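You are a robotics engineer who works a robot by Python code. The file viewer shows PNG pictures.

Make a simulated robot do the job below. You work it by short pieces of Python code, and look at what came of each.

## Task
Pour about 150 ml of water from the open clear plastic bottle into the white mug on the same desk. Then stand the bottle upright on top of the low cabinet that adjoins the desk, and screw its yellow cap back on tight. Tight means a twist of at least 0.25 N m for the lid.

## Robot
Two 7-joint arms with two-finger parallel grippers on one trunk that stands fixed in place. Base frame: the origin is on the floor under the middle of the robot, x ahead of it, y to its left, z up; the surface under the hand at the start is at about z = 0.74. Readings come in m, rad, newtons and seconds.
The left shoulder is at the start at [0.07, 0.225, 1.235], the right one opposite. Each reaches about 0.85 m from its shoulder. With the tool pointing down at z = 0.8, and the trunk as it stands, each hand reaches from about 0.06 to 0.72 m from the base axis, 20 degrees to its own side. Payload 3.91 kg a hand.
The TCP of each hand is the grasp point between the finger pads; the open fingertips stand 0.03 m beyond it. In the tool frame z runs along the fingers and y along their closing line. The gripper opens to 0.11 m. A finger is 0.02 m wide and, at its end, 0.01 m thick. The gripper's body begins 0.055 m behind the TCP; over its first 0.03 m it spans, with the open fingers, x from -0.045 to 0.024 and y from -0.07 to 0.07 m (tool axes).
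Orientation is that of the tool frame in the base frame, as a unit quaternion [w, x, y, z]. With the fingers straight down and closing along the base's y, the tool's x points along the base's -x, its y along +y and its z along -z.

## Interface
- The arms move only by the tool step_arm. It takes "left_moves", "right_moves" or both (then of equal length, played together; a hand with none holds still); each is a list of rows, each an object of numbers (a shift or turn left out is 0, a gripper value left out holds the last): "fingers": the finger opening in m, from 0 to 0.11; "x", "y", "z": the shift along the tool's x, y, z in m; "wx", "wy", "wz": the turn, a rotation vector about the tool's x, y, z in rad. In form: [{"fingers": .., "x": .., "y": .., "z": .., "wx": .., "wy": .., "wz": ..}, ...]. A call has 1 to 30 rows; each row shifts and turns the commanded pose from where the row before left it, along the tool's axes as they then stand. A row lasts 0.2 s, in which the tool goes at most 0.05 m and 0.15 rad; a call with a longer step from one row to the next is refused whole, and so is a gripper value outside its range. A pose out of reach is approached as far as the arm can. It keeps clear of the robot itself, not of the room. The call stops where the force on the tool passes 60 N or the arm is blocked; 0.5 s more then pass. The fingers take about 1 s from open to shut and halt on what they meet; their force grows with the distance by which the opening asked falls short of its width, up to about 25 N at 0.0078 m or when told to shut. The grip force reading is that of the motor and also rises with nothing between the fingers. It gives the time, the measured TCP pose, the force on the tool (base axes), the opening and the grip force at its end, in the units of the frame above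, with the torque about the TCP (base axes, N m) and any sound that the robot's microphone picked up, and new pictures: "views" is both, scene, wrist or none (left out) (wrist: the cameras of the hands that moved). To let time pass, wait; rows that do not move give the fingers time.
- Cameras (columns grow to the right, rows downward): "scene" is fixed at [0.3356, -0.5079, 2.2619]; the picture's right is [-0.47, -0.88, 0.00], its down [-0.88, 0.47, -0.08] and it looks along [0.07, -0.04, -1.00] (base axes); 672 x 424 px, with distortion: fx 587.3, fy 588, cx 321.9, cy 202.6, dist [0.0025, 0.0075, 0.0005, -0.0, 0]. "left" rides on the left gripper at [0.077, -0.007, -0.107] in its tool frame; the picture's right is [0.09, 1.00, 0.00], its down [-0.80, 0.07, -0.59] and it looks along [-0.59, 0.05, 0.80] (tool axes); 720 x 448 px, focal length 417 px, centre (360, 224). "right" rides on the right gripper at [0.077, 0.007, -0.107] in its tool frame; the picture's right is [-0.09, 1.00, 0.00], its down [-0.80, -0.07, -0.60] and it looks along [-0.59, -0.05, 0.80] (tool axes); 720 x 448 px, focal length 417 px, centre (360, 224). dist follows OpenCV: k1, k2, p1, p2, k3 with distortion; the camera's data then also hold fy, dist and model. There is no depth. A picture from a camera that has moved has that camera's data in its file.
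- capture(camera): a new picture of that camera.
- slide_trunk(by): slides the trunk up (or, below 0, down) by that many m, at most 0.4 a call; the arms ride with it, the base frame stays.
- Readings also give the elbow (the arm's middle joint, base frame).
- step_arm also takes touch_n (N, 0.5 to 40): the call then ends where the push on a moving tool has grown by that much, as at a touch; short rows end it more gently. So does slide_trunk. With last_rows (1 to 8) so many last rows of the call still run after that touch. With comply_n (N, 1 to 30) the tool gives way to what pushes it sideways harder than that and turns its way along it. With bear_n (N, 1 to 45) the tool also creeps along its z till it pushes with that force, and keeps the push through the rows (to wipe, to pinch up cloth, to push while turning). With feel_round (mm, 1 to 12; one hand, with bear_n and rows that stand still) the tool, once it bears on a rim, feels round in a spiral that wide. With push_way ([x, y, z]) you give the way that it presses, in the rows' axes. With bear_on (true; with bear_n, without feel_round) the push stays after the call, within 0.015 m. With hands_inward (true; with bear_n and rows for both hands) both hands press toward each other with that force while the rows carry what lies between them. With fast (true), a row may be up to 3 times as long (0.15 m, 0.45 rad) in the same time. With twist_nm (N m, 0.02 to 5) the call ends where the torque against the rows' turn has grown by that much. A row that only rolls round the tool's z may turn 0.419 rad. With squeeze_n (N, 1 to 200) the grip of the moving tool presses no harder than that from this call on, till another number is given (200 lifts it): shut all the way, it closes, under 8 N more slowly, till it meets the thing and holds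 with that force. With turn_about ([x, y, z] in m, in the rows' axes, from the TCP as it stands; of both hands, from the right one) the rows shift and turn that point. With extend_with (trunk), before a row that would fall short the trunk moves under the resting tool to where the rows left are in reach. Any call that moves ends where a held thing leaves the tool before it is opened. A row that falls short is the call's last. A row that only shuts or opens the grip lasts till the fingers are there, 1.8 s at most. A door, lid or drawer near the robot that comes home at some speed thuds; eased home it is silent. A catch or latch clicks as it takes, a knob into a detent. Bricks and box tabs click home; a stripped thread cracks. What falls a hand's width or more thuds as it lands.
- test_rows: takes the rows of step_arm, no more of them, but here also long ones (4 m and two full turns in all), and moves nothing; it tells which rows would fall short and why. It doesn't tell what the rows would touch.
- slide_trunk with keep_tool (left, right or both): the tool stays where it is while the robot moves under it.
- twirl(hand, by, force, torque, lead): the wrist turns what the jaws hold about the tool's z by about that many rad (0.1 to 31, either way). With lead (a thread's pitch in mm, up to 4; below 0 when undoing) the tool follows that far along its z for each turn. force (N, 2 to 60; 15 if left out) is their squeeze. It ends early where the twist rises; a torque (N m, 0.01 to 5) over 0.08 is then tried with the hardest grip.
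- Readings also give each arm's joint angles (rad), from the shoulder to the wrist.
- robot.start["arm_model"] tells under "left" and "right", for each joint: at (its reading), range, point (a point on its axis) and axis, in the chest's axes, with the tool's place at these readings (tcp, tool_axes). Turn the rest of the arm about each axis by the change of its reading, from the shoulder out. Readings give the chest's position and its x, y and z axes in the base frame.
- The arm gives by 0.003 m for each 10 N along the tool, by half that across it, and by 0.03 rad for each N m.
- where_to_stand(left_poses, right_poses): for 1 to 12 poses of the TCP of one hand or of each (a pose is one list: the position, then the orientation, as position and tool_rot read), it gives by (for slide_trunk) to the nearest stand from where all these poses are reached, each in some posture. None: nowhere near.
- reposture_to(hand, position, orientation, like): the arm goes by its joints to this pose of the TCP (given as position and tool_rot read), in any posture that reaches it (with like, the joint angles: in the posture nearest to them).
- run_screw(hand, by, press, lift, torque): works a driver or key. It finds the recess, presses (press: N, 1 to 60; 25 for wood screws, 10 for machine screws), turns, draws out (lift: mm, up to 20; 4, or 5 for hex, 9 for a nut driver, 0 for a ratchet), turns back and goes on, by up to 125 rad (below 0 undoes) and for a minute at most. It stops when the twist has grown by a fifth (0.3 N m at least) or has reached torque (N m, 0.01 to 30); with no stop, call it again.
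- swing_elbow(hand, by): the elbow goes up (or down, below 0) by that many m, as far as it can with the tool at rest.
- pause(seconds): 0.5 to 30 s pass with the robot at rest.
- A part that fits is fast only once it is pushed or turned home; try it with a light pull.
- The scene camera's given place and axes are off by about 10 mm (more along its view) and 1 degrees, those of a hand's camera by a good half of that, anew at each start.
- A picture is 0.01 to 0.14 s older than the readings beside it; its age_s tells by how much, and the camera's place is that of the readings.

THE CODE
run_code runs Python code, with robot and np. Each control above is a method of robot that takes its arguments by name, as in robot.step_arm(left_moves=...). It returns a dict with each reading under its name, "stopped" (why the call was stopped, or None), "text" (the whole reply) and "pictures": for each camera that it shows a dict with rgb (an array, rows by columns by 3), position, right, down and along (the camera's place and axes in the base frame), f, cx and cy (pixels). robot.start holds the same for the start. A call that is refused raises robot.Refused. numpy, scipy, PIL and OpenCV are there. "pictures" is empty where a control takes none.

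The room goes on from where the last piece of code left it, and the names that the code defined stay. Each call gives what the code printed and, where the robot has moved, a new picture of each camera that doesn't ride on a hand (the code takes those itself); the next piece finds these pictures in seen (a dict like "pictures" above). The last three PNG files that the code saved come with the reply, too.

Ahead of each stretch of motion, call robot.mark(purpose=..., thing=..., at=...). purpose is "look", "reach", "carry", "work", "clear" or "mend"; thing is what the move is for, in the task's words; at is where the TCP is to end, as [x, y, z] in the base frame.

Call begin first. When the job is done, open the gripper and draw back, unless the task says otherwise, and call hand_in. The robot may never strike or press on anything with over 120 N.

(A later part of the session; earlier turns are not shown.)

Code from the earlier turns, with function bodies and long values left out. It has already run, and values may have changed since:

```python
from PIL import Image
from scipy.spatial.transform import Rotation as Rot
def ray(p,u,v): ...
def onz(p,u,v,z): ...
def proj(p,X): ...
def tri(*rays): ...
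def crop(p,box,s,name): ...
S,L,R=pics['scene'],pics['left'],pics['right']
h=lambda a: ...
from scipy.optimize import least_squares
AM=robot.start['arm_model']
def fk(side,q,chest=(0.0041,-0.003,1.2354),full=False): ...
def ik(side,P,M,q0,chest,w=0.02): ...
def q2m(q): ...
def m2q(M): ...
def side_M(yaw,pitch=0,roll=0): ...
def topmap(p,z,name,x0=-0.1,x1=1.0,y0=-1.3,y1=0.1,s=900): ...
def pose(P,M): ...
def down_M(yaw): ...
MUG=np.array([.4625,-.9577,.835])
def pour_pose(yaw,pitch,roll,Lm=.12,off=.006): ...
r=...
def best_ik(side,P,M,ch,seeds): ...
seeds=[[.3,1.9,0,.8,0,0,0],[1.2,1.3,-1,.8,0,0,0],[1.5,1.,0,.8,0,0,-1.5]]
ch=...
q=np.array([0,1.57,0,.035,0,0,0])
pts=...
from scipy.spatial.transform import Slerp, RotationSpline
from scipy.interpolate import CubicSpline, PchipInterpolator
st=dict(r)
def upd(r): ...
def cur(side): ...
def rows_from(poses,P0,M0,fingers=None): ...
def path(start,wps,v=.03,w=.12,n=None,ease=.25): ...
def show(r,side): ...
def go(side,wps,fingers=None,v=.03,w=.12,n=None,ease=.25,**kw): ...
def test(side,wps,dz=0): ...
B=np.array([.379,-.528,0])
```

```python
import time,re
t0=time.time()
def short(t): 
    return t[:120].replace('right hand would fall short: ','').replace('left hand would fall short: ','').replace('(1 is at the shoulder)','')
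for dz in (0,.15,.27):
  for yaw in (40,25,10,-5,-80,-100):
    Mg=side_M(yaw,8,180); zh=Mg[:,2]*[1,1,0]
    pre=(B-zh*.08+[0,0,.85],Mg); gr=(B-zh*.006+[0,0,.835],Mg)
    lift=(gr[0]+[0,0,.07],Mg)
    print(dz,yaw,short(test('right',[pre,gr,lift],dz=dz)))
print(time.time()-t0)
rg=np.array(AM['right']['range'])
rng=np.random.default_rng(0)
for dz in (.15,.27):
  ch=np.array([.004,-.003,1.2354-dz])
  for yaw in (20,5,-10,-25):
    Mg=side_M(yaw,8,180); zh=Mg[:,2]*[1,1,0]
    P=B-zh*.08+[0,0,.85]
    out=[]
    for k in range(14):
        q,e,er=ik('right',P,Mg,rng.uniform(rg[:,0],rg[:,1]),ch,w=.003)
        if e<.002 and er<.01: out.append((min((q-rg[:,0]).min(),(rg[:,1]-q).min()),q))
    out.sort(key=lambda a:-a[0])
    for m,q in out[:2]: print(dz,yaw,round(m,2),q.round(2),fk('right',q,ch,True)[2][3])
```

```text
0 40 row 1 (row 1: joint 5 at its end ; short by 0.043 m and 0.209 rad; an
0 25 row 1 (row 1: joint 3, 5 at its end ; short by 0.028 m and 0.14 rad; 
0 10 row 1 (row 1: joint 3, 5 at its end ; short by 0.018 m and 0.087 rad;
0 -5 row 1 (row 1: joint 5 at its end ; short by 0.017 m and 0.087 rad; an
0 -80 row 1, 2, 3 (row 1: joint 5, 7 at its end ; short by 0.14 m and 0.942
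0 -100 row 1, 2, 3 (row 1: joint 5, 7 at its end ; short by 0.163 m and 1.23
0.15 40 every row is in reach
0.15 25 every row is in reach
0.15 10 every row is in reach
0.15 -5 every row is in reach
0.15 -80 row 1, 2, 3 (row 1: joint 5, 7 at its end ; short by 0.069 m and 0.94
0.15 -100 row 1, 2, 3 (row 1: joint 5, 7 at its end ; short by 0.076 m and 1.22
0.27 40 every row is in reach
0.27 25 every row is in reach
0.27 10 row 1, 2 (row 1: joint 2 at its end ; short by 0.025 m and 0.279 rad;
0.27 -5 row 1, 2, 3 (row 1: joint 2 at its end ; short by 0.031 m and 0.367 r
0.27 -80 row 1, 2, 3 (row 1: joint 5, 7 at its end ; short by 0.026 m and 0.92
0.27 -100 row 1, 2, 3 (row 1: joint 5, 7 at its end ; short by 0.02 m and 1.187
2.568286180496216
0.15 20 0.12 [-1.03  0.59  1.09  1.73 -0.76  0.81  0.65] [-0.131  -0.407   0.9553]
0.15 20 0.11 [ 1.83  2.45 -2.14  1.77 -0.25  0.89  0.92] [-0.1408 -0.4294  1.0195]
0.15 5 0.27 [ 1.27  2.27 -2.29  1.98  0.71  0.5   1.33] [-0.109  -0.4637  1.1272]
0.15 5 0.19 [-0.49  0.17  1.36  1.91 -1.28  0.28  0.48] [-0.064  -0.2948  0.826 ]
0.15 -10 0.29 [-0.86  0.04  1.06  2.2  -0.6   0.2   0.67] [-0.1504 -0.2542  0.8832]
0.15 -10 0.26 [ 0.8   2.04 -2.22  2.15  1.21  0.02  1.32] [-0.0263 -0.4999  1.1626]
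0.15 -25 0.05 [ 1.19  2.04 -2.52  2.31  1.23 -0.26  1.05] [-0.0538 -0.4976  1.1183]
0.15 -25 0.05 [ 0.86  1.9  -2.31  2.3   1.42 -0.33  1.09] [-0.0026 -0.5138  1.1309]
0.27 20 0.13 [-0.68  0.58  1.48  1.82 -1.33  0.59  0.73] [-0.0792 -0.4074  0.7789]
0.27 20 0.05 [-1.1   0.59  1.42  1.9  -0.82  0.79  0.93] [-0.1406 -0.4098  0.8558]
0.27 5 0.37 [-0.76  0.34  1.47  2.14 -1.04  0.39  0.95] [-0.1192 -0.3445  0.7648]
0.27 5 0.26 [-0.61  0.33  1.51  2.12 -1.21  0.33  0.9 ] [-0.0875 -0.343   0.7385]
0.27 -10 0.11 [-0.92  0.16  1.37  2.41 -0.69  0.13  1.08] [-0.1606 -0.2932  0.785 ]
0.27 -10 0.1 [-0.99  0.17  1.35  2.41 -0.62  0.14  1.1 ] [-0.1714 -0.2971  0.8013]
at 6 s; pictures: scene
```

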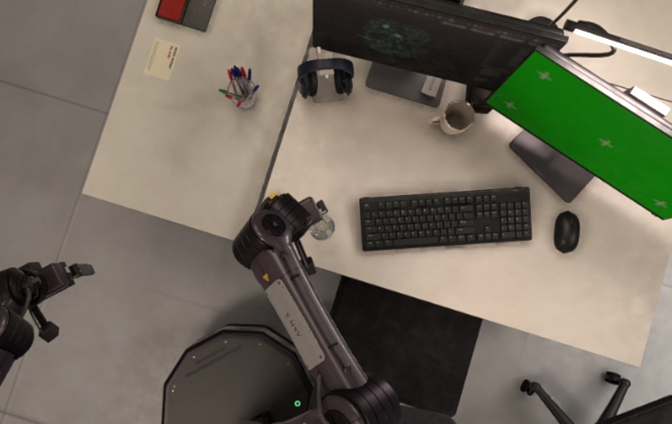

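```python
def short(t): 
    return t[:150].replace('right hand would fall short: ','').replace('left hand would fall short: ','').replace('(1 is at the shoulder)','')
for dz in (.17,.2,.22,.24):
  for yaw in (15,8,0):
    pit=5
    Mg=side_M(yaw,pit,180); zh=Mg[:,2]*[1,1,0]
    mid=(np.array([.39,-.53,1.12-dz]),side_M(-22,78,180))
    pre=(B-zh*.075+[0,0,.85],Mg); gr=(B-zh*.006+[0,0,.84],Mg)
    lift=(gr[0]+[0,0,.06],Mg)
    pp=[pour_pose(-95,pit,-a,Lm=.115)[:2] for a in (55,75,92)]
    print(dz,yaw,'L',short(test('right',[mid,pre,gr,lift,(np.array([.38,-.78,.90]),side_M(-45,pit,180))]+pp,dz=dz)))
    pp=[pour_pose(-30,pit,a,Lm=.115)[:2] for a in (55,75,92)]
    print(dz,yaw,'R',short(test('right',[mid,pre,gr,lift]+pp,dz=dz)))
```

```text
0.17 15 L every row is in reach
0.17 15 R row 5, 6, 7 (row 5: joint 1, 3 at its end ; short by 0.082 m and 0.279 rad; another posture of the 
0.17 8 L every row is in reach
0.17 8 R every row is in reach
0.17 0 L every row is in reach
0.17 0 R every row is in reach
0.2 15 L every row is in reach
0.2 15 R every row is in reach
0.2 8 L every row is in reach
0.2 8 R every row is in reach
0.2 0 L every row is in reach
0.2 0 R every row is in reach
0.22 15 L every row is in reach
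0.22 15 R every row is in reach
0.22 8 L every row is in reach
0.22 8 R every row is in reach
0.22 0 L every row is in reach
0.22 0 R every row is in reach
0.24 15 L every row is in reach
0.24 15 R every row is in reach
0.24 8 L every row is in reach
0.24 8 R every row is in reach
0.24 0 L every row is in reach
0.24 0 R every row is in reach
at 6 s; pictures: scene
```

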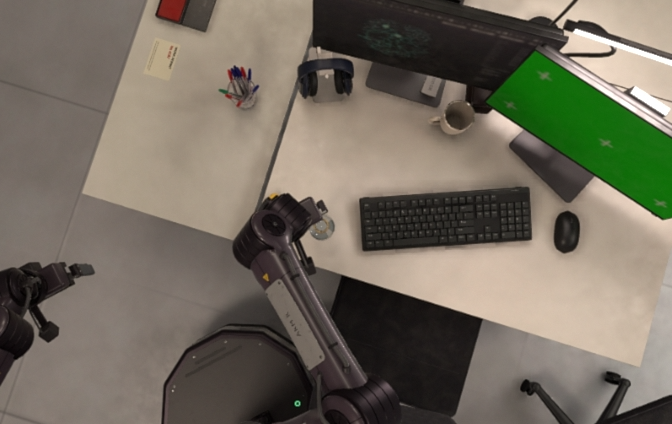

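```python
CAM={}
for s_,p in (('right',R),('left',L)):
    P0=np.array(robot.start[s_+'_position']);M0=q2m(robot.start[s_+'_tool_rot'])
    CAM[s_]=dict(position=M0.T@(p['position']-P0),**{k:M0.T@p[k] for k in ('right','down','along')})
print(CAM)
def cam_at(side,P,M):
    c=CAM[side]; return dict(position=P+M@c['position'],right=M@c['right'],down=M@c['down'],along=M@c['along'],f=416.6,cx=360,cy=224)
Mg=side_M(2,5,180); zh=Mg[:,2]*[1,1,0]
for P,y,p_ in (([.39,-.53,1.12],-22,78),([.37,-.53,1.115],-25,68),([.36,-.53,1.11],-28,62),([.36,-.53,1.11],-22,62)):
    P=np.array(P);c=cam_at('right',P,side_M(y,p_,180))
    print(proj(c,np.array([MUG,[.4625,-.958,.74],[.46,-1.025,.86],[.379,-.528,.955],[.505,-.457,.75]])).round().tolist())
    dz=.23
    pre=(B-zh*.075+[0,0,.85],Mg); gr=(B-zh*.006+[0,0,.84],Mg);lift=(gr[0]+[0,0,.06],Mg)
    pp=[pour_pose(-95,5,-a,Lm=.115)[:2] for a in (55,75,92)]
    print(short(test('right',[(P-[0,0,dz],side_M(y,p_,180)),pre,gr,lift,(np.array([.38,-.78,.90]),side_M(-45,5,180))]+pp,dz=dz)))
```

```text
{'right': {'position': array([ 0.0797,  0.0071, -0.1062]), 'right': array([-0.0884,  0.9961, -0.0011]), 'down': array([-0.8007, -0.0718, -0.5948]), 'along': array([-0.5926, -0.0517,  0.8038])}, 'left': {'position': array([ 0.0757, -0.0078, -0.1089]), 'right': array([ 0.0869,  0.9962, -0.0028]), 'down': array([-0.8008,  0.0681, -0.5949]), 'along': array([-0.5925,  0.0539,  0.8038])}}
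[[71.0, 195.0], [102.0, 147.0], [24.0, 226.0], [348.0, -6.0], [466.0, 1.0]]
every row is in reach
[[93.0, 164.0], [113.0, 111.0], [53.0, 196.0], [361.0, -22.0], [484.0, -61.0]]
every row is in reach
[[111.0, 147.0], [126.0, 90.0], [76.0, 179.0], [370.0, -34.0], [501.0, -109.0]]
every row is in reach
[[69.0, 131.0], [88.0, 72.0], [28.0, 163.0], [367.0, -32.0], [486.0, -91.0]]
every row is in reach
at 6 s; pictures: scene
```

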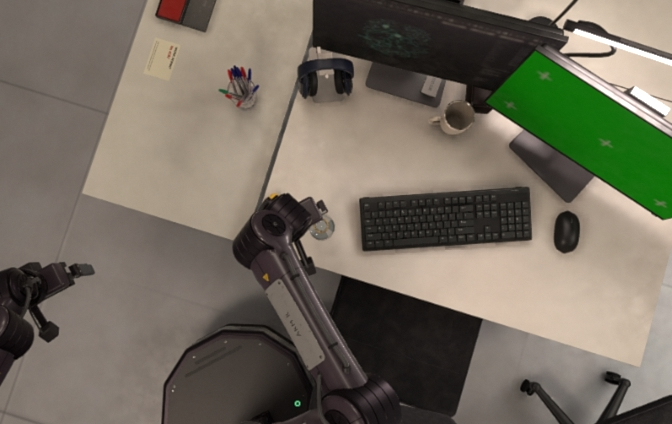

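```python
views=[]
def keep(r,side):
    p=r['pictures'][side]; p=dict(p); p['P'],p['M']=cur(side); p['side']=side; views.append(p); return p
def big(p,name,s=2):
    im=Image.fromarray(p['rgb']); im.resize((im.width*s,im.height*s),Image.LANCZOS).save(name)
R0=dict(R);R0['P']=np.array(robot.start['right_position']);R0['M']=q2m(robot.start['right_tool_rot'])
L0=dict(L);L0['P']=np.array(robot.start['left_position']);L0['M']=q2m(robot.start['left_tool_rot'])
robot.mark(purpose='reach',thing='open clear plastic bottle',at=[.373,-.528,.84])
r=go('right',[(np.array([.365,-.53,1.112]),side_M(-23,65,180))],views='both')
R1=keep(r,'right');S1=r['pictures']['scene'];big(R1,'a.png');big(S1,'b.png')
```

```text
t 8.4 stopped None {'position': [0.3631, -0.5289, 1.1132], 'tool_rot': [0.212, 0.194, 0.957, -0.041], 'force': [0.5, 0.3, -0.4], 'moment': [0.01, 0.02, -0.01], 'finger_gap': 0.1101, 'grip_force': 0.1, 'joint angles': [0.7, 2.238, -0.684, 2.108, -1.028, 0.234, 2.251], 'elbow': [-0.0338, -0.4704, 1.3788]} chest [0.0037, -0.0018, 1.2337]
  > right joints allow a turn about the tool's z of: [0.698, -5.411]
at 8 s; pictures: scene, a.png, b.png
```

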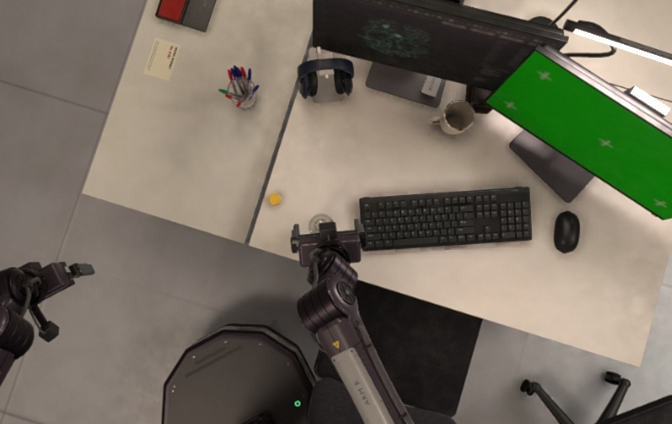

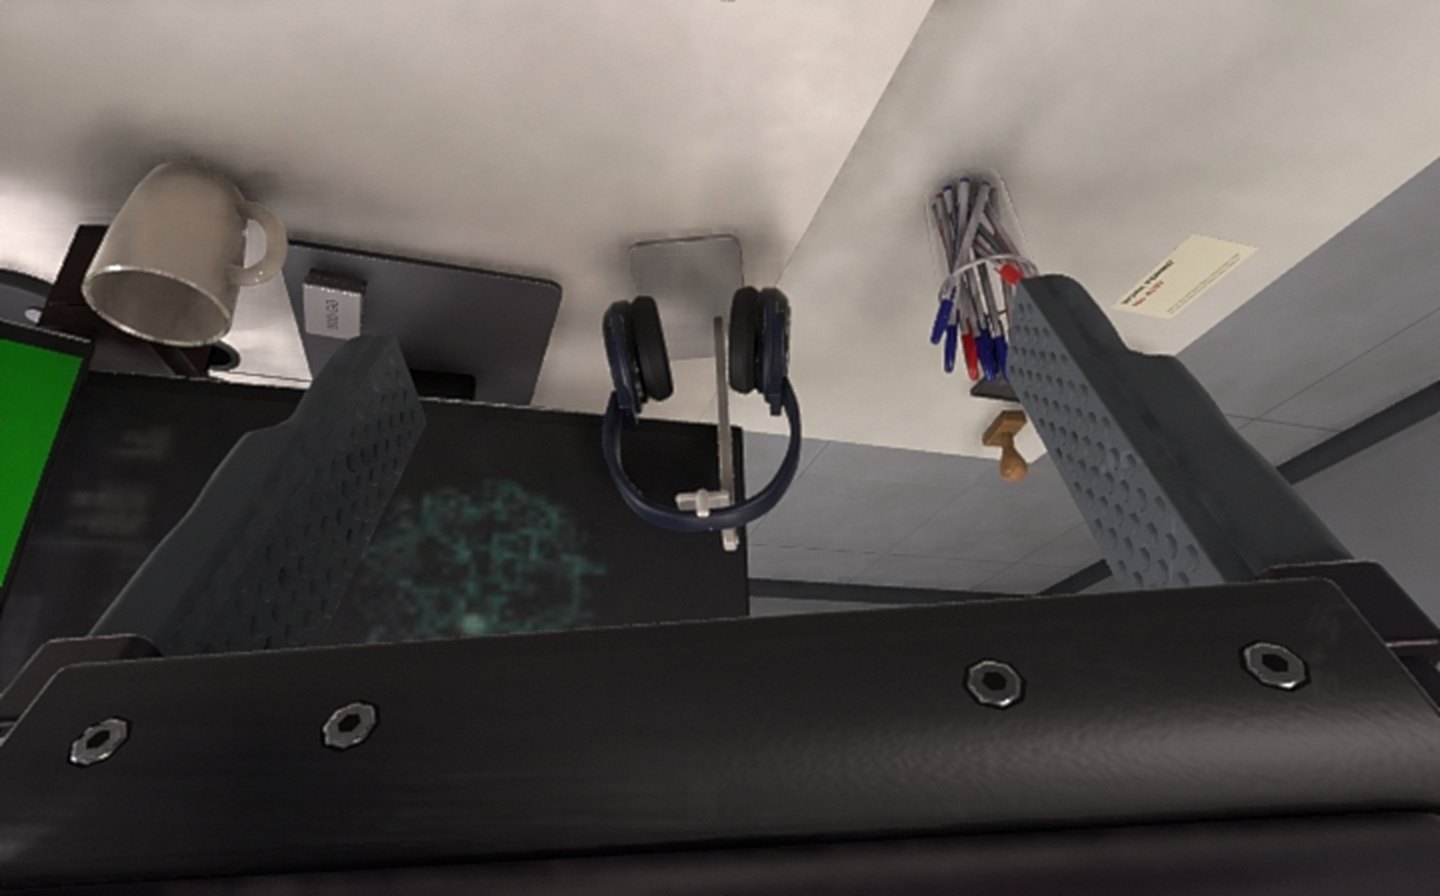

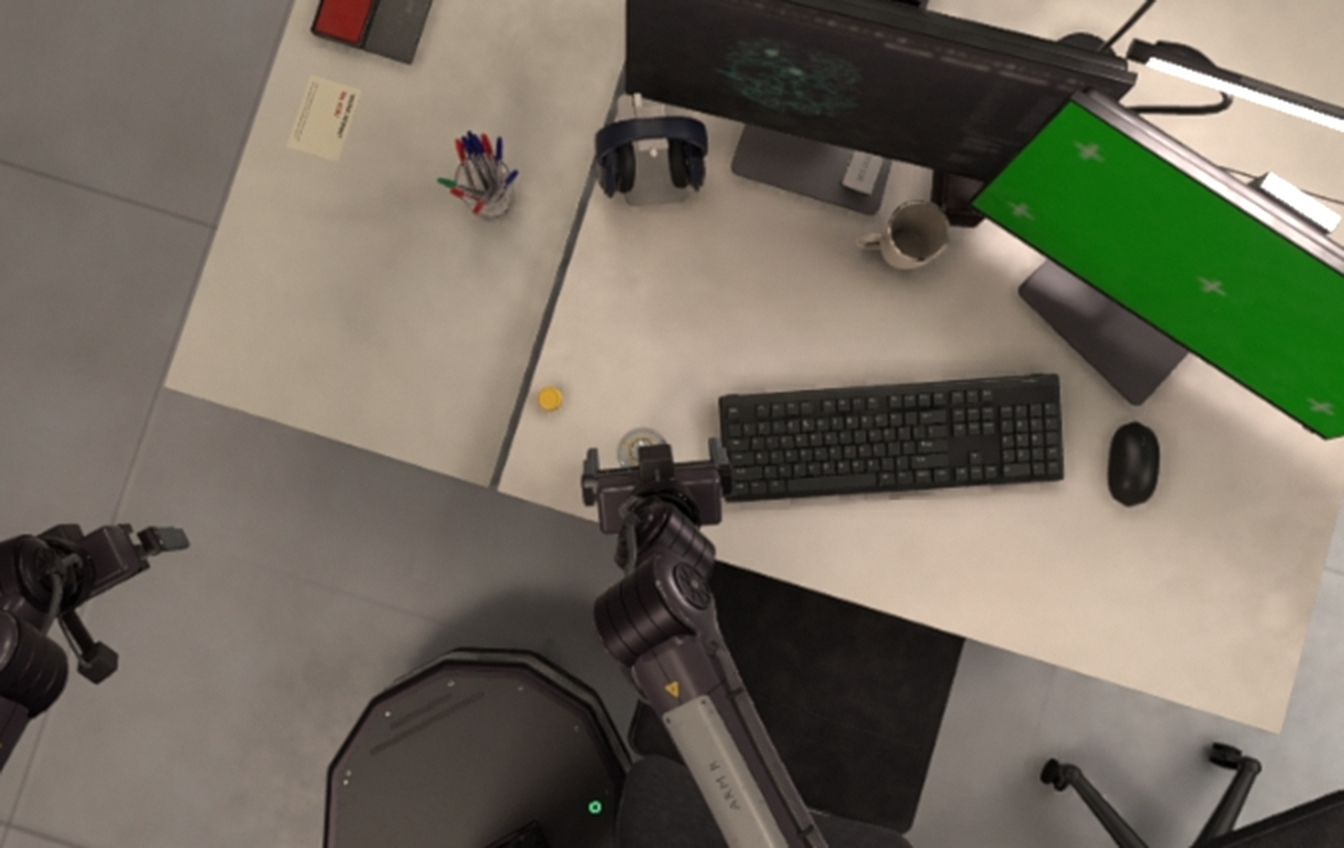

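```python
def avg(cam,n=8):
    ps=[robot.capture(camera=cam)['pictures'][cam] for _ in range(n)]
    p=dict(ps[-1]); p['rgbf']=np.mean([q['rgb'].astype(float) for q in ps],0); p['rgb']=p['rgbf'].round().astype(np.uint8)
    if cam!='scene': p['P'],p['M']=cur(cam); p['side']=cam
    return p
def gam(p,g=.5): return (255*((p['rgbf'] if 'rgbf' in p else p['rgb'])/255.)**g).astype(np.uint8)
S1=avg('scene');R1=avg('right')
crop(gam(S1),(270,260,520,424),6,'a.png');crop(gam(S),(270,260,520,424),6,'b.png');crop(R1,(0,60,200,220),7,'c.png')
for z in (0,.45,.7,.9): print(z,[onz(S1,*h(u),z)[:2].round(3).tolist() for u in ((630,750),(910,830),(963,640),(620,790),(660,757),(905,835))])
```

```text
0 [[-0.073, -0.259], [-0.45, -0.654], [-0.19, -0.914], [-0.129, -0.208], [-0.111, -0.303], [-0.454, -0.641]]
0.45 [[0.008, -0.309], [-0.294, -0.625], [-0.086, -0.833], [-0.037, -0.267], [-0.022, -0.344], [-0.297, -0.615]]
0.7 [[0.053, -0.336], [-0.207, -0.609], [-0.028, -0.788], [0.015, -0.301], [0.027, -0.366], [-0.21, -0.6]]
0.9 [[0.089, -0.358], [-0.138, -0.596], [0.019, -0.752], [0.056, -0.327], [0.067, -0.384], [-0.14, -0.588]]
at 8 s; pictures: a.png, b.png, c.png
```

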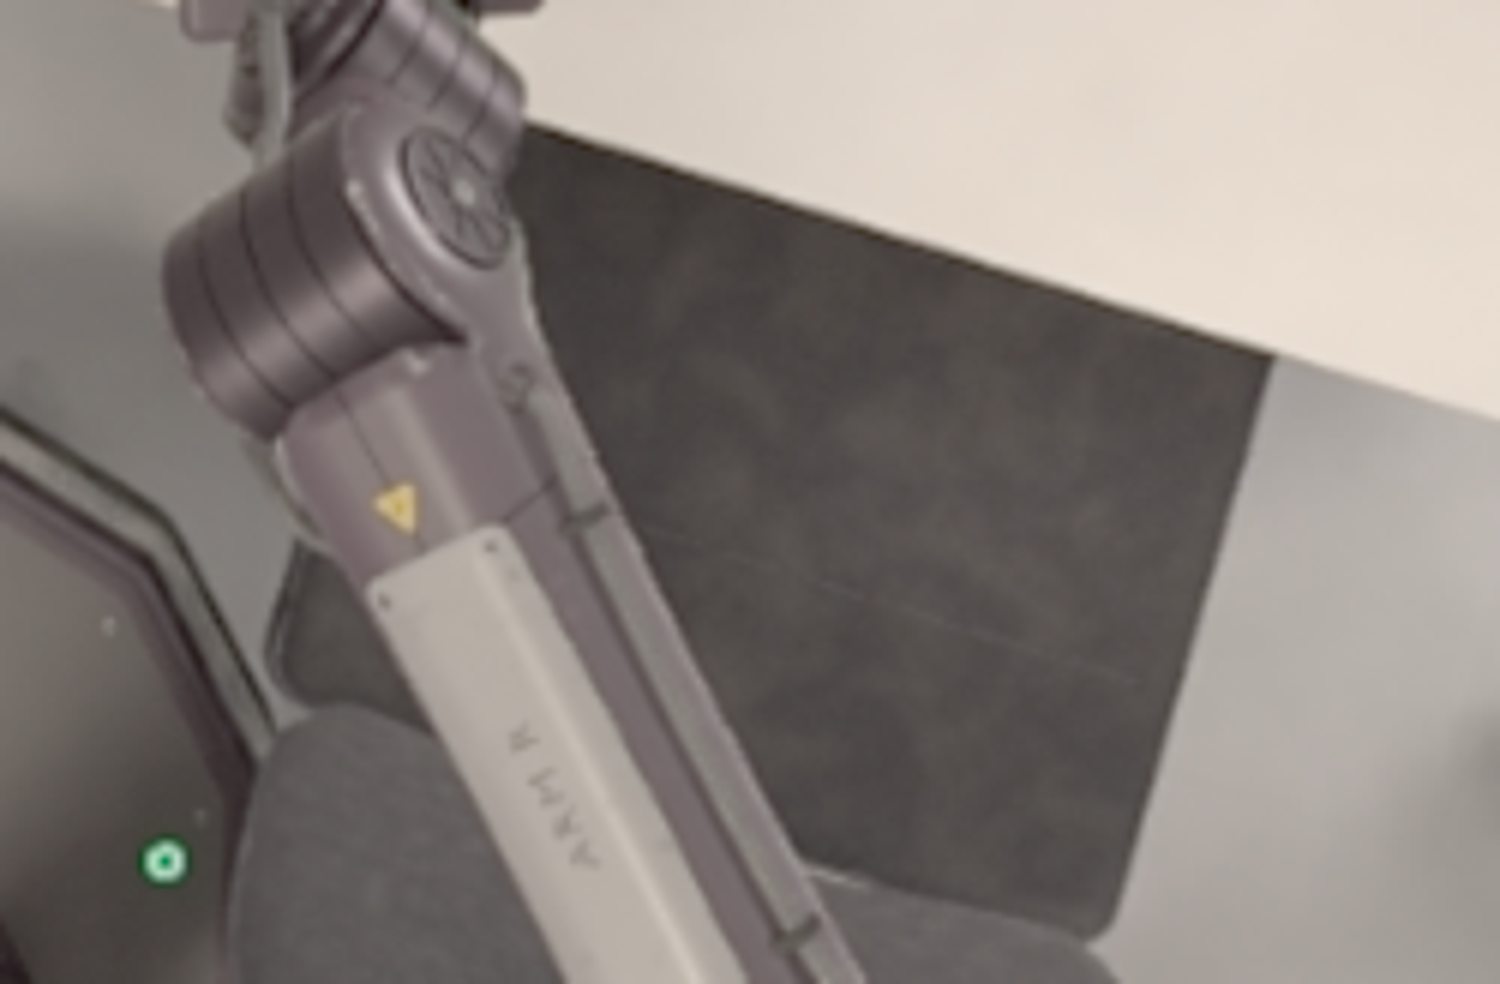

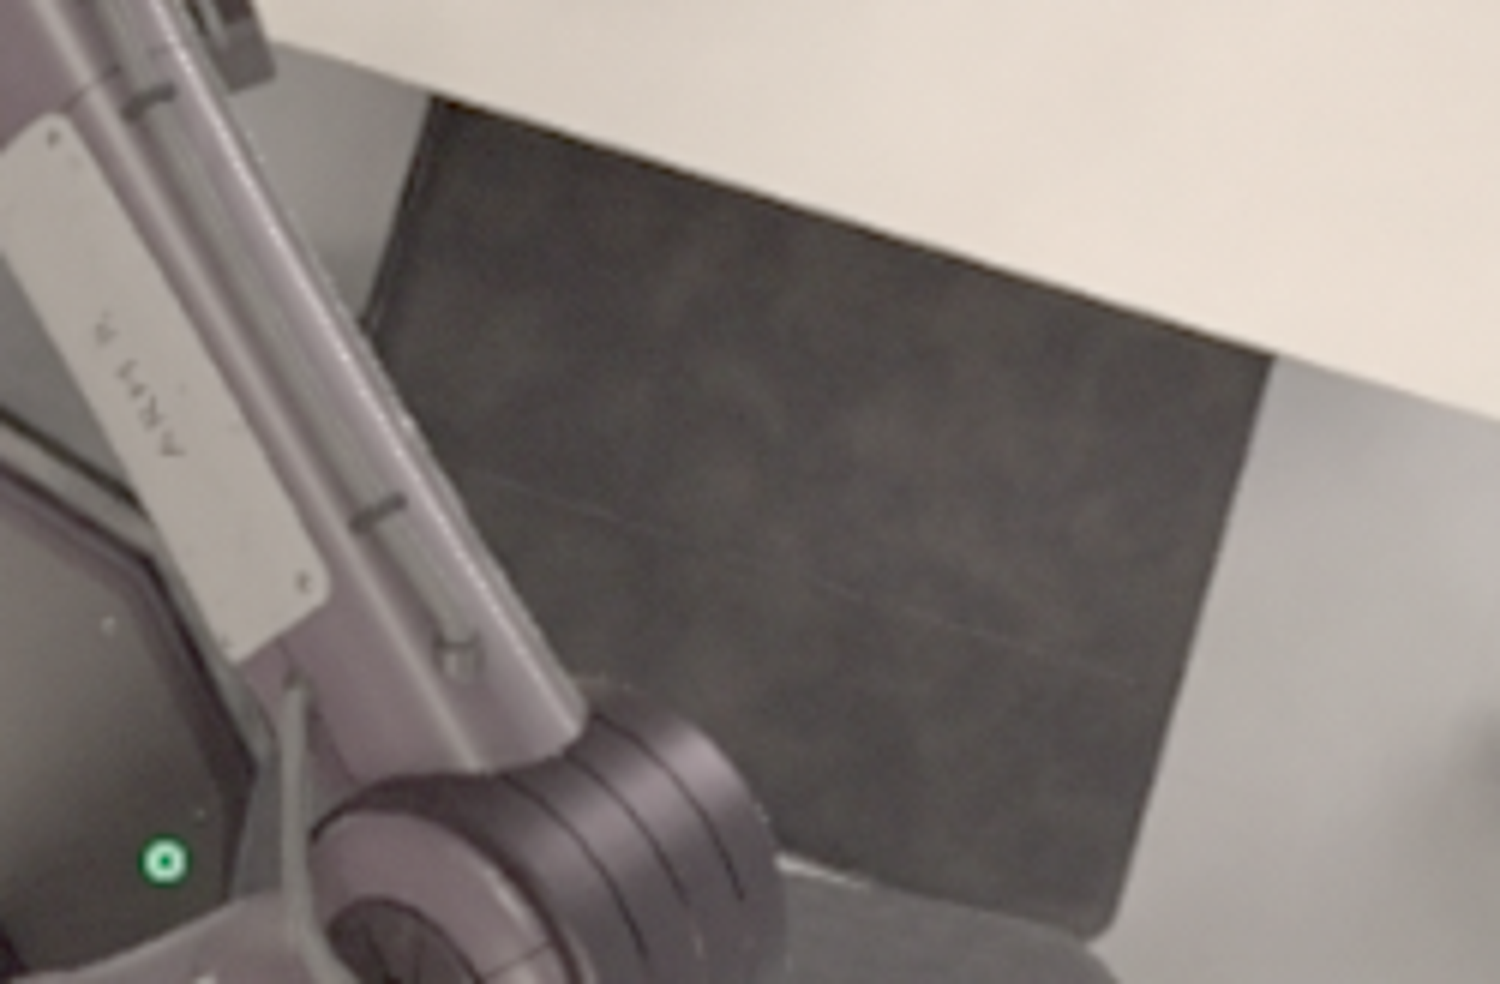

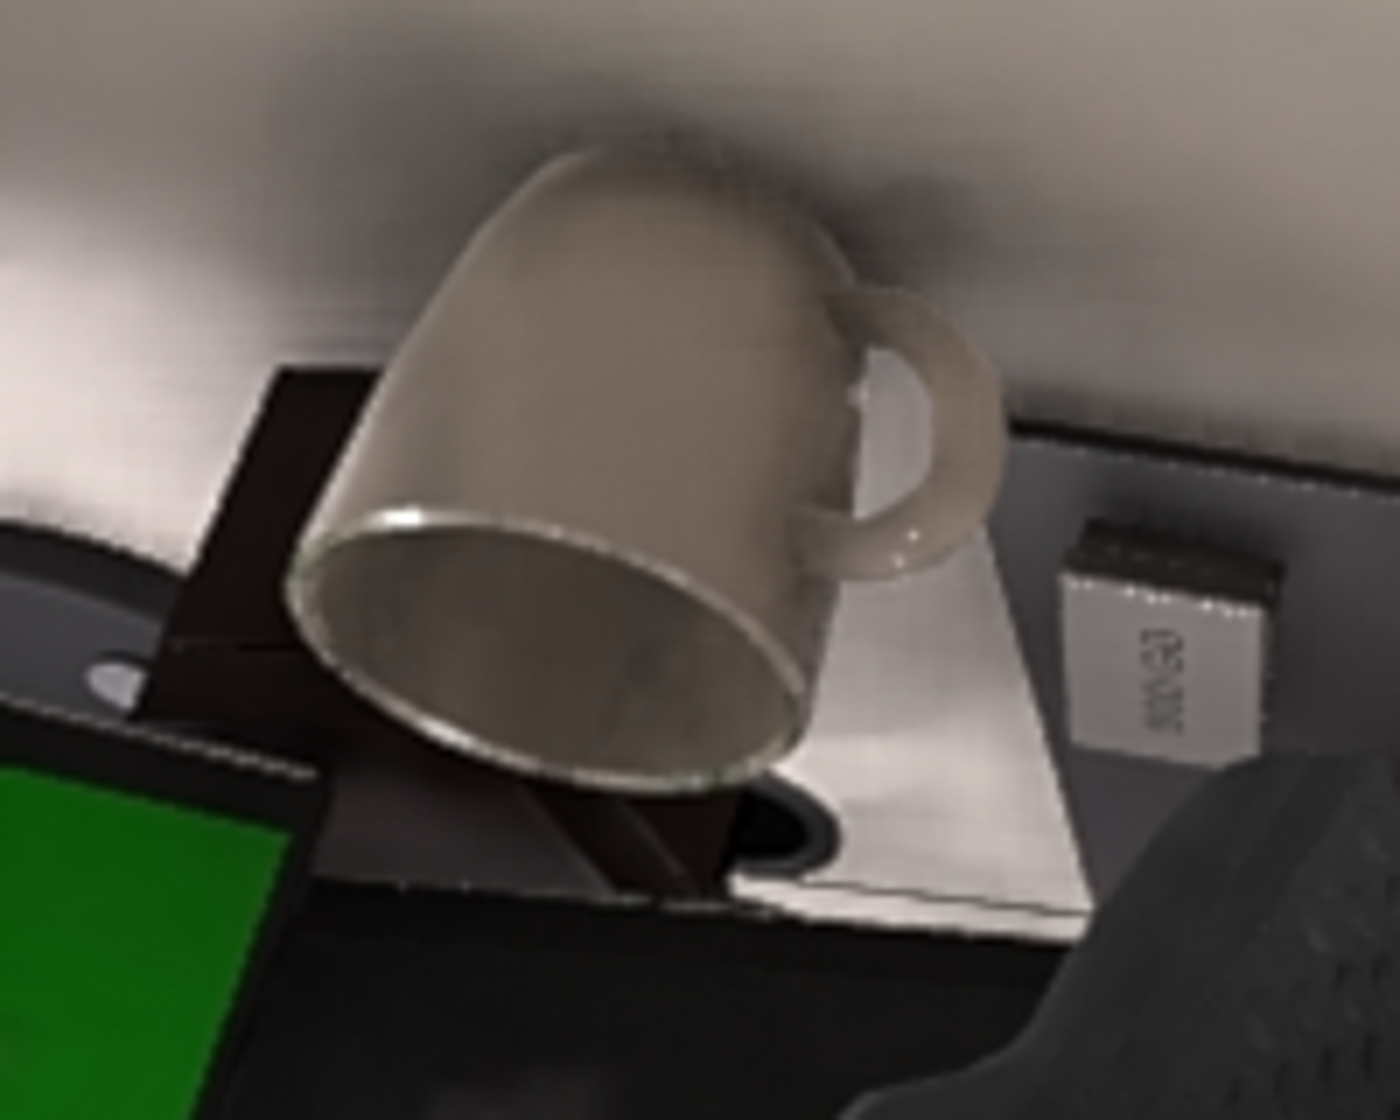

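```python
from PIL import ImageDraw
def gcrop(p,box,s,name=None,g=1,step=10,pts=None):
    a=p if not isinstance(p,dict) else (gam(p,g) if g!=1 else p['rgb'])
    im=Image.fromarray(a).crop(box); im=im.resize((im.width*s,im.height*s),Image.BICUBIC); d=ImageDraw.Draw(im)
    for u in range(-(-box[0]//step)*step,box[2],step):
        x=(u-box[0]+.5)*s; d.line([(x,0),(x,8)],fill='cyan'); d.text((x+2,8),str(u),fill='cyan')
    for v in range(-(-box[1]//step)*step,box[3],step):
        y=(v-box[1]+.5)*s; d.line([(0,y),(8,y)],fill='cyan'); d.text((10,y-5),str(v),fill='cyan')
    if pts is not None:
        for u,v in pts:
            x,y=(u-box[0]+.5)*s,(v-box[1]+.5)*s; d.ellipse([x-1.3,y-1.3,x+1.3,y+1.3],fill='red')
    if name: im.save(name)
    return im
def unc(box,s,pts): return [(box[0]+x/s-.5,box[1]+y/s-.5) for x,y in pts]
gcrop(S1,(350,40,520,150),8,'a.png',.7);gcrop(S1,(130,10,370,120),6,'b.png',.7);gcrop(R1,(260,90,640,290),4,'c.png',.7)
```

```text
at 8 s; pictures: a.png, b.png, c.png
```

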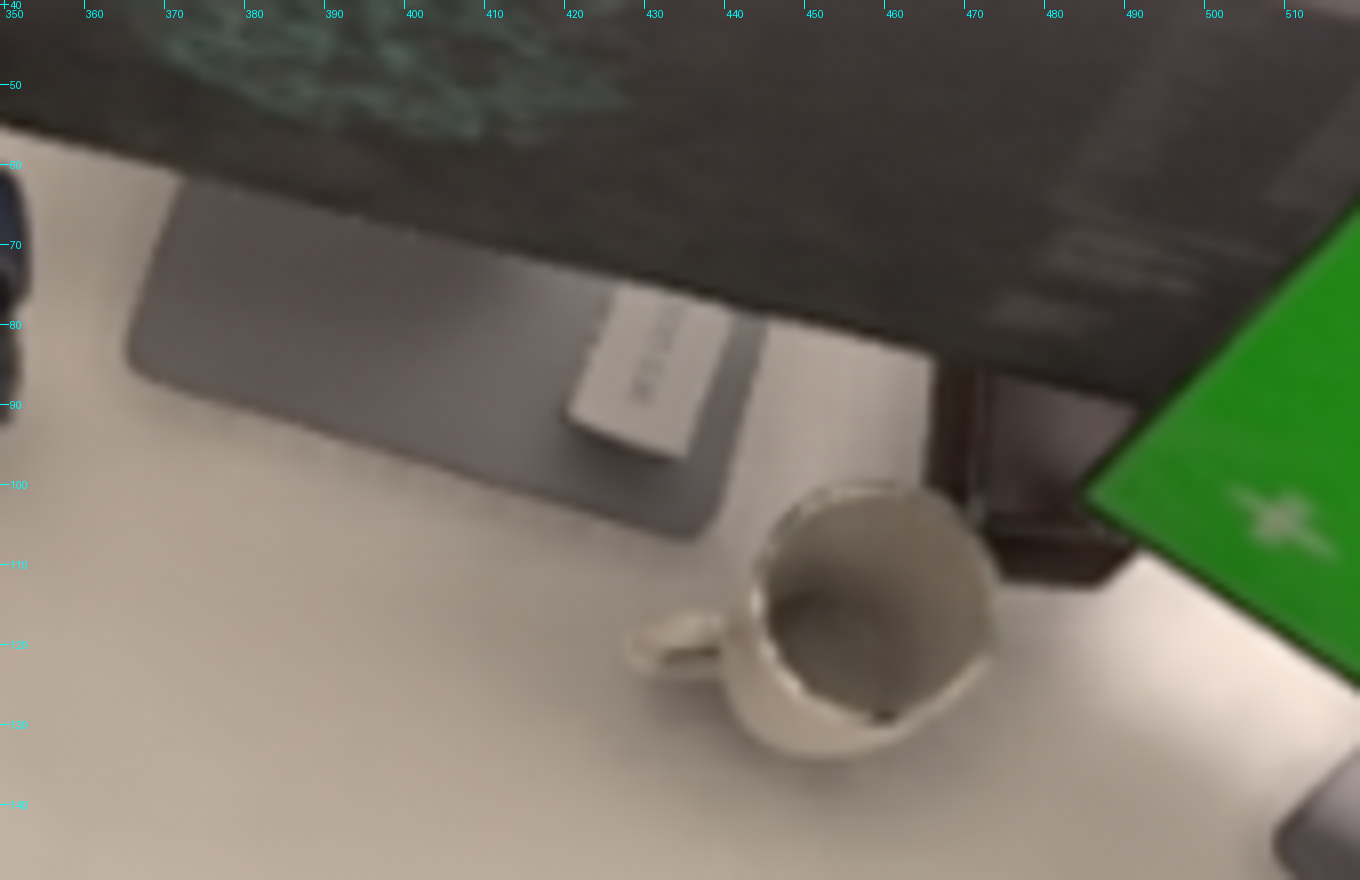

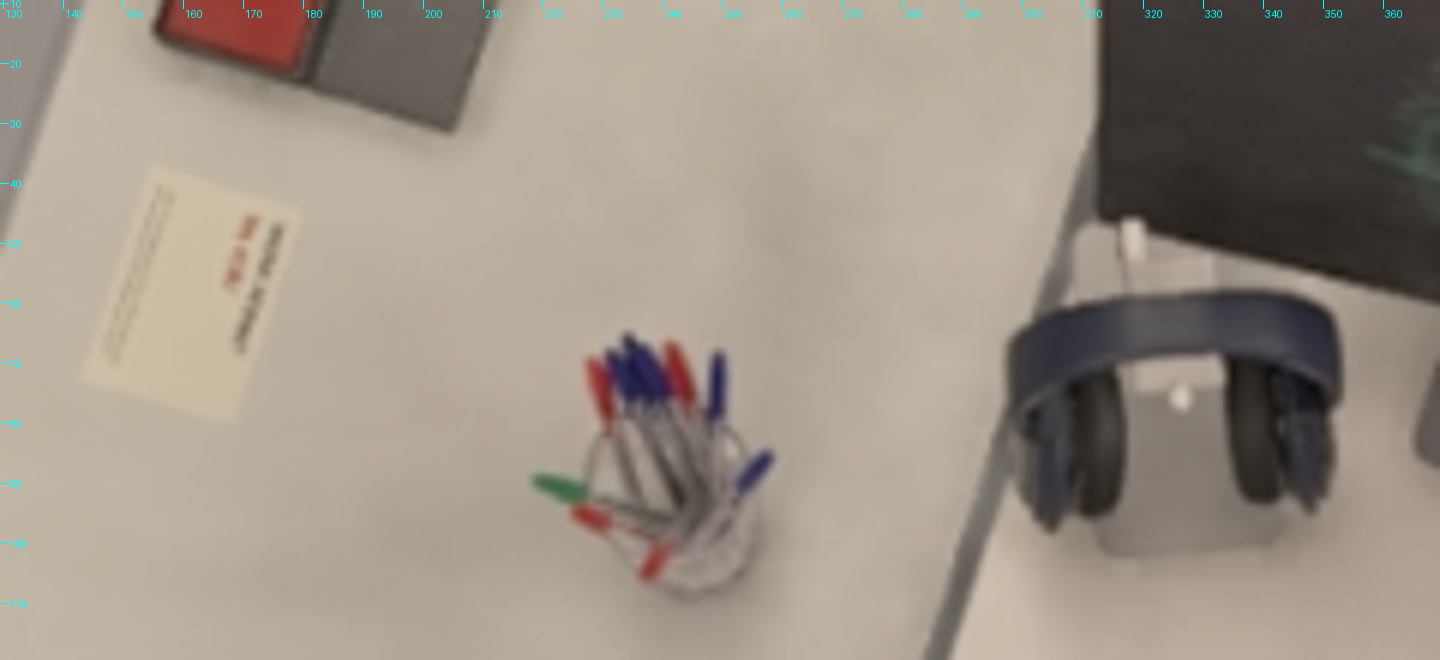

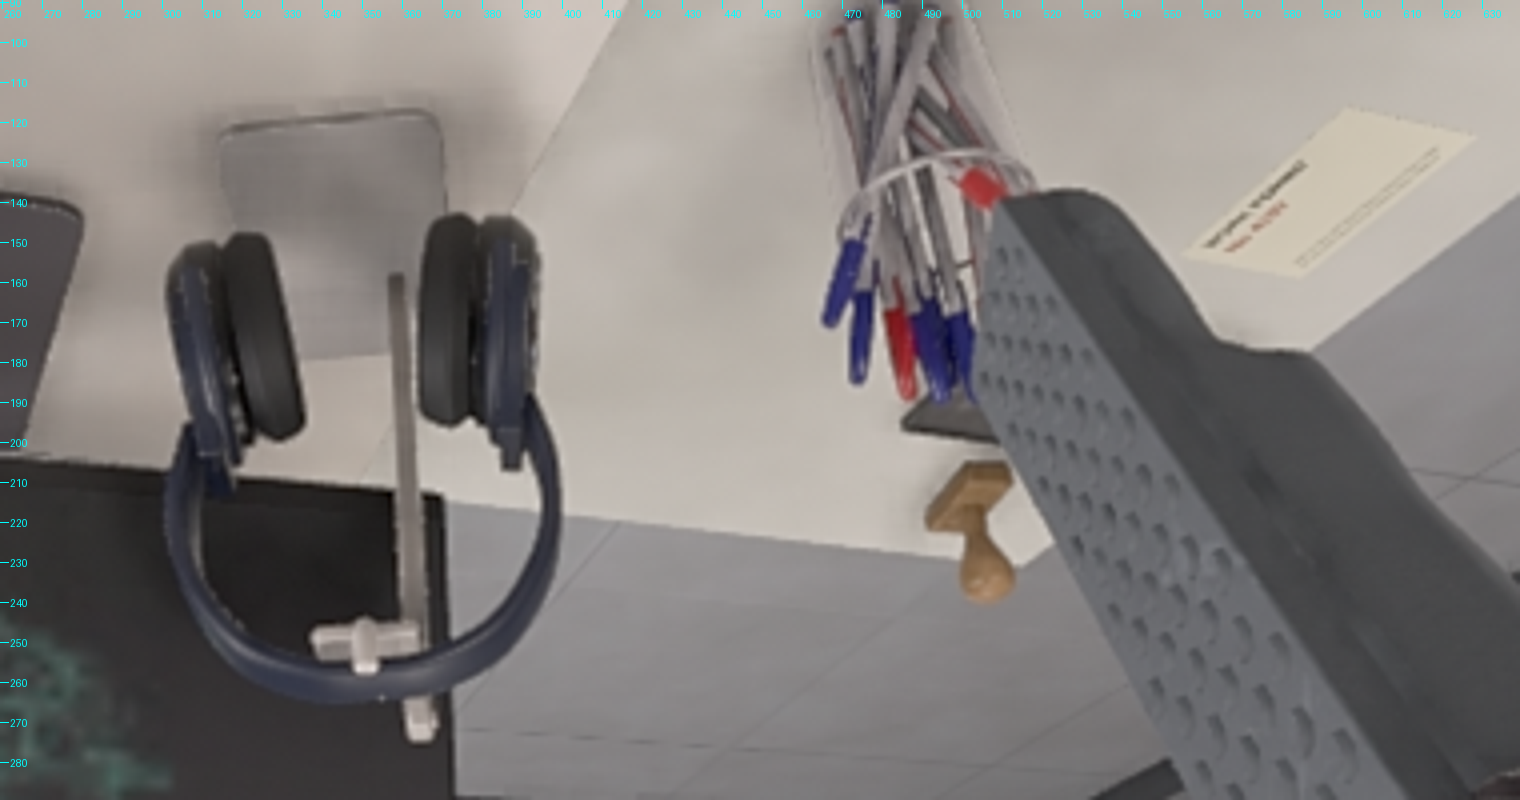

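```python
A_=lambda x,y:unc((350,40),8,[(x,y)])[0];B_=lambda x,y:unc((130,10),6,[(x,y)])[0];C_=lambda x,y:unc((260,90),4,[(x,y)])[0];D_=lambda x,y:unc((0,60),7,[(x,y)])[0]
R0['side']='right';L0['side']='left'
V=dict(S=S1,R0=R0,R1=R1,L0=L0)
OBS={'drv1':{'S':A_(566,413),'R1':D_(1270,612),'R0':h((63,385))},'drv2':{'S':A_(686,458),'R1':D_(1061,575)},'green':{'S':A_(1086,496),'R1':D_(291,834)},
'c1':{'S':B_(153,163),'R1':C_(1303,277)},'c2':{'S':B_(303,207),'R1':C_(1181,257)},'c3':{'S':B_(233,424),'R1':C_(1346,107)},'c4':{'S':B_(80,380),'R1':C_(1479,135),'L0':h((376,565))},
'peg':{'S':B_(1181,397),'R1':C_(365,667)},'post':{'S':B_(1133,232),'R1':C_(420,733)},'moncorner':{'S':B_(1097,219),'R1':C_(443,494)},
'p1':{'S':B_(769,455),'R1':C_(830,323),'R0':h((659,617))},'p2':{'S':B_(718,354),'R1':C_(858,381)},'p3':{'S':B_(673,346),'R1':C_(908,396)},'lid':{'S':B_(453,132),'R1':C_(901,427)},
'cap':{'S':h((549.5,398.5)),'R0':unc((220,0),6,[(974,611)])[0]},'deskc':{'S':h((497,490)),'R0':h((968,47))},'cabc':{'S':h((165,386)),'L0':h((720,383)),'R0':h((1340,441))},
'kbd':{'S':h((720,396)),'R0':h((384,57))},'ring':{'S':unc((250,170),9,[(643,503)])[0],'R0':unc((220,0),6,[(327,181)])[0]}}
RIM={'R1':[D_(*u) for u in [(287,590),(330,525),(400,507),(500,514),(600,540),(700,590),(780,660),(808,720),(770,775),(680,795),(580,785),(480,752),(380,695),(310,635)]],
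 'S':[A_(*u) for u in [(753,603),(790,515),(878,480),(965,517),(1001,603),(965,690),(878,729),(789,692)]]}
def corr(p,x):
    q=dict(p)
    if 'side' in p: M=p['M']; dR=M@Rot.from_rotvec(x[3:]).as_matrix()@M.T; dt=M@x[:3]
    else: dR=Rot.from_rotvec(x[3:]).as_matrix(); dt=x[:3]
    q['position']=p['position']+dt
    for k in('right','down','along'): q[k]=dR@p[k]
    return q
ZC={'deskc':(.74,.004)}; SAMEZ=[['c1','c2','c3','c4','cabc']]; EXTRA=[]
def bundle(verbose=True):
    global CAL,PT,MUGF
    names=list(OBS); X0=[tri(*[ray(V[v],*uv) for v,uv in OBS[n].items()])[0] for n in names]
    def unpack(x): return dict(scene=x[:6],right=x[6:12],left=x[12:18]),dict(zip(names,x[22:].reshape(-1,3))),x[18:22]
    def f(x):
        cal,pt,mug=unpack(x); W={k:corr(p,cal[p.get('side','scene')]) for k,p in V.items()}
        res=[cal['scene']/[.008,.008,.015,.012,.012,.012],cal['right']/([.003]*3+[.006]*3),cal['left']/([.003]*3+[.006]*3)]
        for n in names:
            for v,uv in OBS[n].items(): res.append((proj(W[v],pt[n])-uv)/.6)
        for v,uvs in RIM.items():
            res.append([(np.linalg.norm((onz(W[v],*uv,mug[2])-mug[:3]))-mug[3])/.0012 for uv in uvs])
        for n,(z,s) in ZC.items(): res.append([(pt[n][2]-z)/s])
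        for g in SAMEZ: res.append([(pt[n][2]-pt[g[0]][2])/.0005 for n in g[1:]])
        for e in EXTRA: res.append(e(W,pt,cal))
        return np.concatenate(res)
    s=least_squares(f,np.r_[np.zeros(18),MUG,.038,np.ravel(X0)],loss='soft_l1',x_scale=.01)
    CAL,PT,MUGF=unpack(s.x); sd=np.sqrt(np.diag(np.linalg.inv(s.jac.T@s.jac)))
    print('cost',s.cost,CAL,'\nmug',MUGF,sd[18:22])
    if verbose:
        for i,n in enumerate(names): print(n,PT[n],sd[22+3*i:25+3*i],{v:(proj(cc(V[v]),PT[n])-uv).round(1).tolist() for v,uv in OBS[n].items()})
def cc(p): return corr(p,CAL[p.get('side','scene')])
bundle()
```

```text
cost 50.713841056455344 {'scene': array([-0.0007, -0.0045,  0.0183,  0.0045, -0.0012, -0.0007]), 'right': array([ 0.0005,  0.0009,  0.0003, -0.0041,  0.0021,  0.0094]), 'left': array([ 0.002 ,  0.0003,  0.0001, -0.0005,  0.0048,  0.0031])} 
mug [ 0.466  -0.9629  0.834   0.0391] [0.0024 0.009  0.0048 0.0007]
drv1 [ 0.5761 -0.9269  0.7617] [0.0037 0.0089 0.006 ] {'S': [0.1, -0.0], 'R1': [-0.1, 0.3], 'R0': [0.2, -0.2]}
drv2 [ 0.5452 -0.9535  0.7616] [0.0034 0.0093 0.0062] {'S': [-0.3, -0.2], 'R1': [-0.2, -0.0]}
green [ 0.4637 -1.0324  0.8472] [0.0025 0.0101 0.0047] {'S': [0.0, 0.0], 'R1': [0.0, 0.0]}
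c1 [ 1.0748 -0.3696  0.6784] [0.0091 0.004  0.007 ] {'S': [-0.2, 0.3], 'R1': [-0.1, 0.2]}
c2 [ 1.0235 -0.4223  0.6784] [0.0085 0.0041 0.0071] {'S': [-0.1, 0.1], 'R1': [-0.1, 0.1]}
c3 [ 0.9473 -0.3472  0.6784] [0.0076 0.0035 0.0071] {'S': [0.0, 0.0], 'R1': [0.0, 0.0]}
c4 [ 0.9998 -0.2938  0.6783] [0.0081 0.0037 0.007 ] {'S': [-0.1, -0.1], 'R1': [0.1, 0.0], 'L0': [-0.2, -0.1]}
peg [ 0.6778 -0.7006  0.9595] [0.0046 0.0052 0.0035] {'S': [0.1, -0.0], 'R1': [0.0, -0.0]}
post [ 0.7445 -0.7155  0.9556] [0.0054 0.0055 0.0037] {'S': [0.1, -0.0], 'R1': [0.1, -0.0]}
moncorner [ 0.7951 -0.7237  0.8314] [0.0061 0.006  0.0051] {'S': [0.1, -0.0], 'R1': [0.0, -0.0]}
p1 [ 0.7734 -0.5546  0.8233] [0.0057 0.0041 0.0052] {'S': [-0.2, 0.1], 'R1': [0.4, -0.3], 'R0': [-0.8, 0.2]}
p2 [ 0.8232 -0.5568  0.8194] [0.0063 0.0043 0.0053] {'S': [0.1, -0.0], 'R1': [0.1, -0.0]}
p3 [ 0.8329 -0.5411  0.8264] [0.0063 0.0041 0.0052] {'S': [0.0, -0.0], 'R1': [0.0, -0.0]}
lid [ 0.9532 -0.5596  0.7685] [0.008  0.0049 0.0062] {'S': [24.9, -0.2], 'R1': [0.6, -0.1]}
cap [ 0.5075 -0.4557  0.7436] [0.0036 0.0031 0.0093] {'S': [0.0, -0.0], 'R0': [0.0, -0.0]}
deskc [ 0.4337 -0.339   0.7394] [0.0024 0.0033 0.0039] {'S': [0.1, 0.1], 'R0': [0.0, 0.1]}
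cabc [0.7791 0.0043 0.6785] [0.0055 0.0042 0.0071] {'S': [-0.2, 0.0], 'L0': [0.2, -0.0], 'R0': [-0.4, -0.1]}
kbd [ 0.4053 -0.6539  0.7471] [0.0022 0.0057 0.0096] {'S': [-0.2, -0.2], 'R0': [-0.0, -0.1]}
ring [ 0.3824 -0.5282  0.9327] [0.0021 0.0035 0.0091] {'S': [-0.1, -0.0], 'R0': [-0.0, -0.0]}
at 8 s; pictures: none, as the robot has not moved
```

```python
del OBS['lid']; ZC['cap']=(.753,.005); bundle(False)
MUG=MUGF[:3].copy(); B=PT['ring']*[1,1,0]; print(PT['ring'],PT['cap'])
up=lambda p,dz:(p[0]+[0,0,dz],p[1])
for pit in (5,10):
  for yaw in (15,5,-5,-15):
    for ppit,pz in ((pit,.85),(20,.87)):
        Mg=side_M(yaw,pit,180); zh=Mg[:,2]*[1,1,0]
        mid=(B-zh*.085+[0,0,1.0],side_M(yaw*.7-23*.3,42,180))
        pre=(B-zh*.075+[0,0,pz],side_M(yaw,ppit,180)); gr=(B-zh*.006+[0,0,.84],Mg);lift=(gr[0]+[0,0,.05],Mg)
        c1=(np.array([.42,-.72,.89]),side_M(-35,pit,180))
        pp=[up(pour_pose(-95,pit,-a,Lm=.115)[:2],.22) for a in (55,75,92)]
        print(pit,yaw,ppit,short(test('right',[mid,pre,gr,lift,c1,up(c1,.22)]+pp)))
```

```text
cost 10.011325592571854 {'scene': array([-0.0012, -0.0046,  0.0137,  0.0054, -0.0016, -0.0005]), 'right': array([ 0.0003,  0.0015,  0.0001, -0.0048,  0.0021,  0.0093]), 'left': array([ 0.0021,  0.0001,  0.0001, -0.    ,  0.0048,  0.0038])} 
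mug [ 0.4654 -0.9596  0.8359  0.0389] [0.0022 0.0081 0.0043 0.0006]
[ 0.3822 -0.527   0.9353] [ 0.5053 -0.4549  0.7508]
5 15 5 row 5 (row 5: joint 2, 3 at its end ; short by 0.01 m and 0.052 rad; another posture of the arm rea
5 15 20 every row is in reach
5 5 5 row 2, 3, 5 (row 2: joint 2, 3 at its end ; short by 0.02 m and 0.087 rad; another posture of the a
5 5 20 every row is in reach
5 -5 5 row 2 (row 2: joint 3, 5 at its end ; short by 0.028 m and 0.122 rad; another posture of the arm re
5 -5 20 every row is in reach
5 -15 5 row 2, 3 (row 2: joint 3, 5 at its end ; short by 0.033 m and 0.14 rad; another posture of the arm 
5 -15 20 every row is in reach
10 15 10 every row is in reach
10 15 20 every row is in reach
10 5 10 row 2, 3 (row 2: joint 2, 3 at its end ; short by 0.007 m and 0.017 rad; another posture of the arm
10 5 20 every row is in reach
10 -5 10 row 2 (row 2: joint 3, 5 at its end ; short by 0.014 m and 0.052 rad; another posture of the arm re
10 -5 20 every row is in reach
10 -15 10 row 2 (row 2: joint 3, 5 at its end ; short by 0.02 m and 0.07 rad; another posture of the arm reac
10 -15 20 every row is in reach
at 8 s; pictures: scene
```

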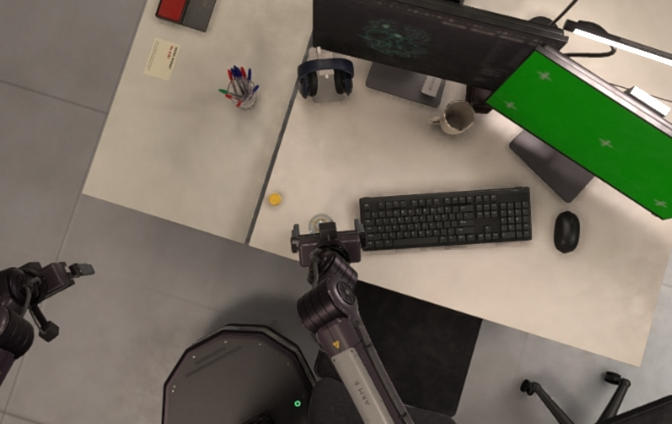

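```python
GY,GP=-8,7
Mg=side_M(GY,GP,180); zh=Mg[:,2]*[1,1,0]; zh/=np.linalg.norm(zh)
mid=(B-zh*.072+[0,0,1.02],side_M(-15,45,180)); pre=(B-zh*.085+[0,0,.905],side_M(GY,27,180))
print(test('right',[mid,pre,(B-zh*.006+[0,0,.84],Mg)]))
r=go('right',[mid,pre])
R2=avg('right');S2=avg('scene');big(R2,'a.png');big(S2,'b.png')
```

```text
every row is in reach
t 11.3 stopped None {'position': [0.2988, -0.5162, 0.9037], 'tool_rot': [0.522, 0.059, 0.85, -0.038], 'force': [0.2, 0.1, -0.2], 'moment': [0.0, 0.02, 0.01], 'finger_gap': 0.1101, 'grip_force': 0.1, 'joint angles': [1.319, 2.208, -2.398, 2.091, 0.503, 0.047, 1.206], 'elbow': [-0.0988, -0.4723, 1.2598]} chest [0.0029, -0.0033, 1.2343]
  > right joints allow a turn about the tool's z of: [1.92, -4.363]
at 11 s; pictures: scene, a.png, b.png
```

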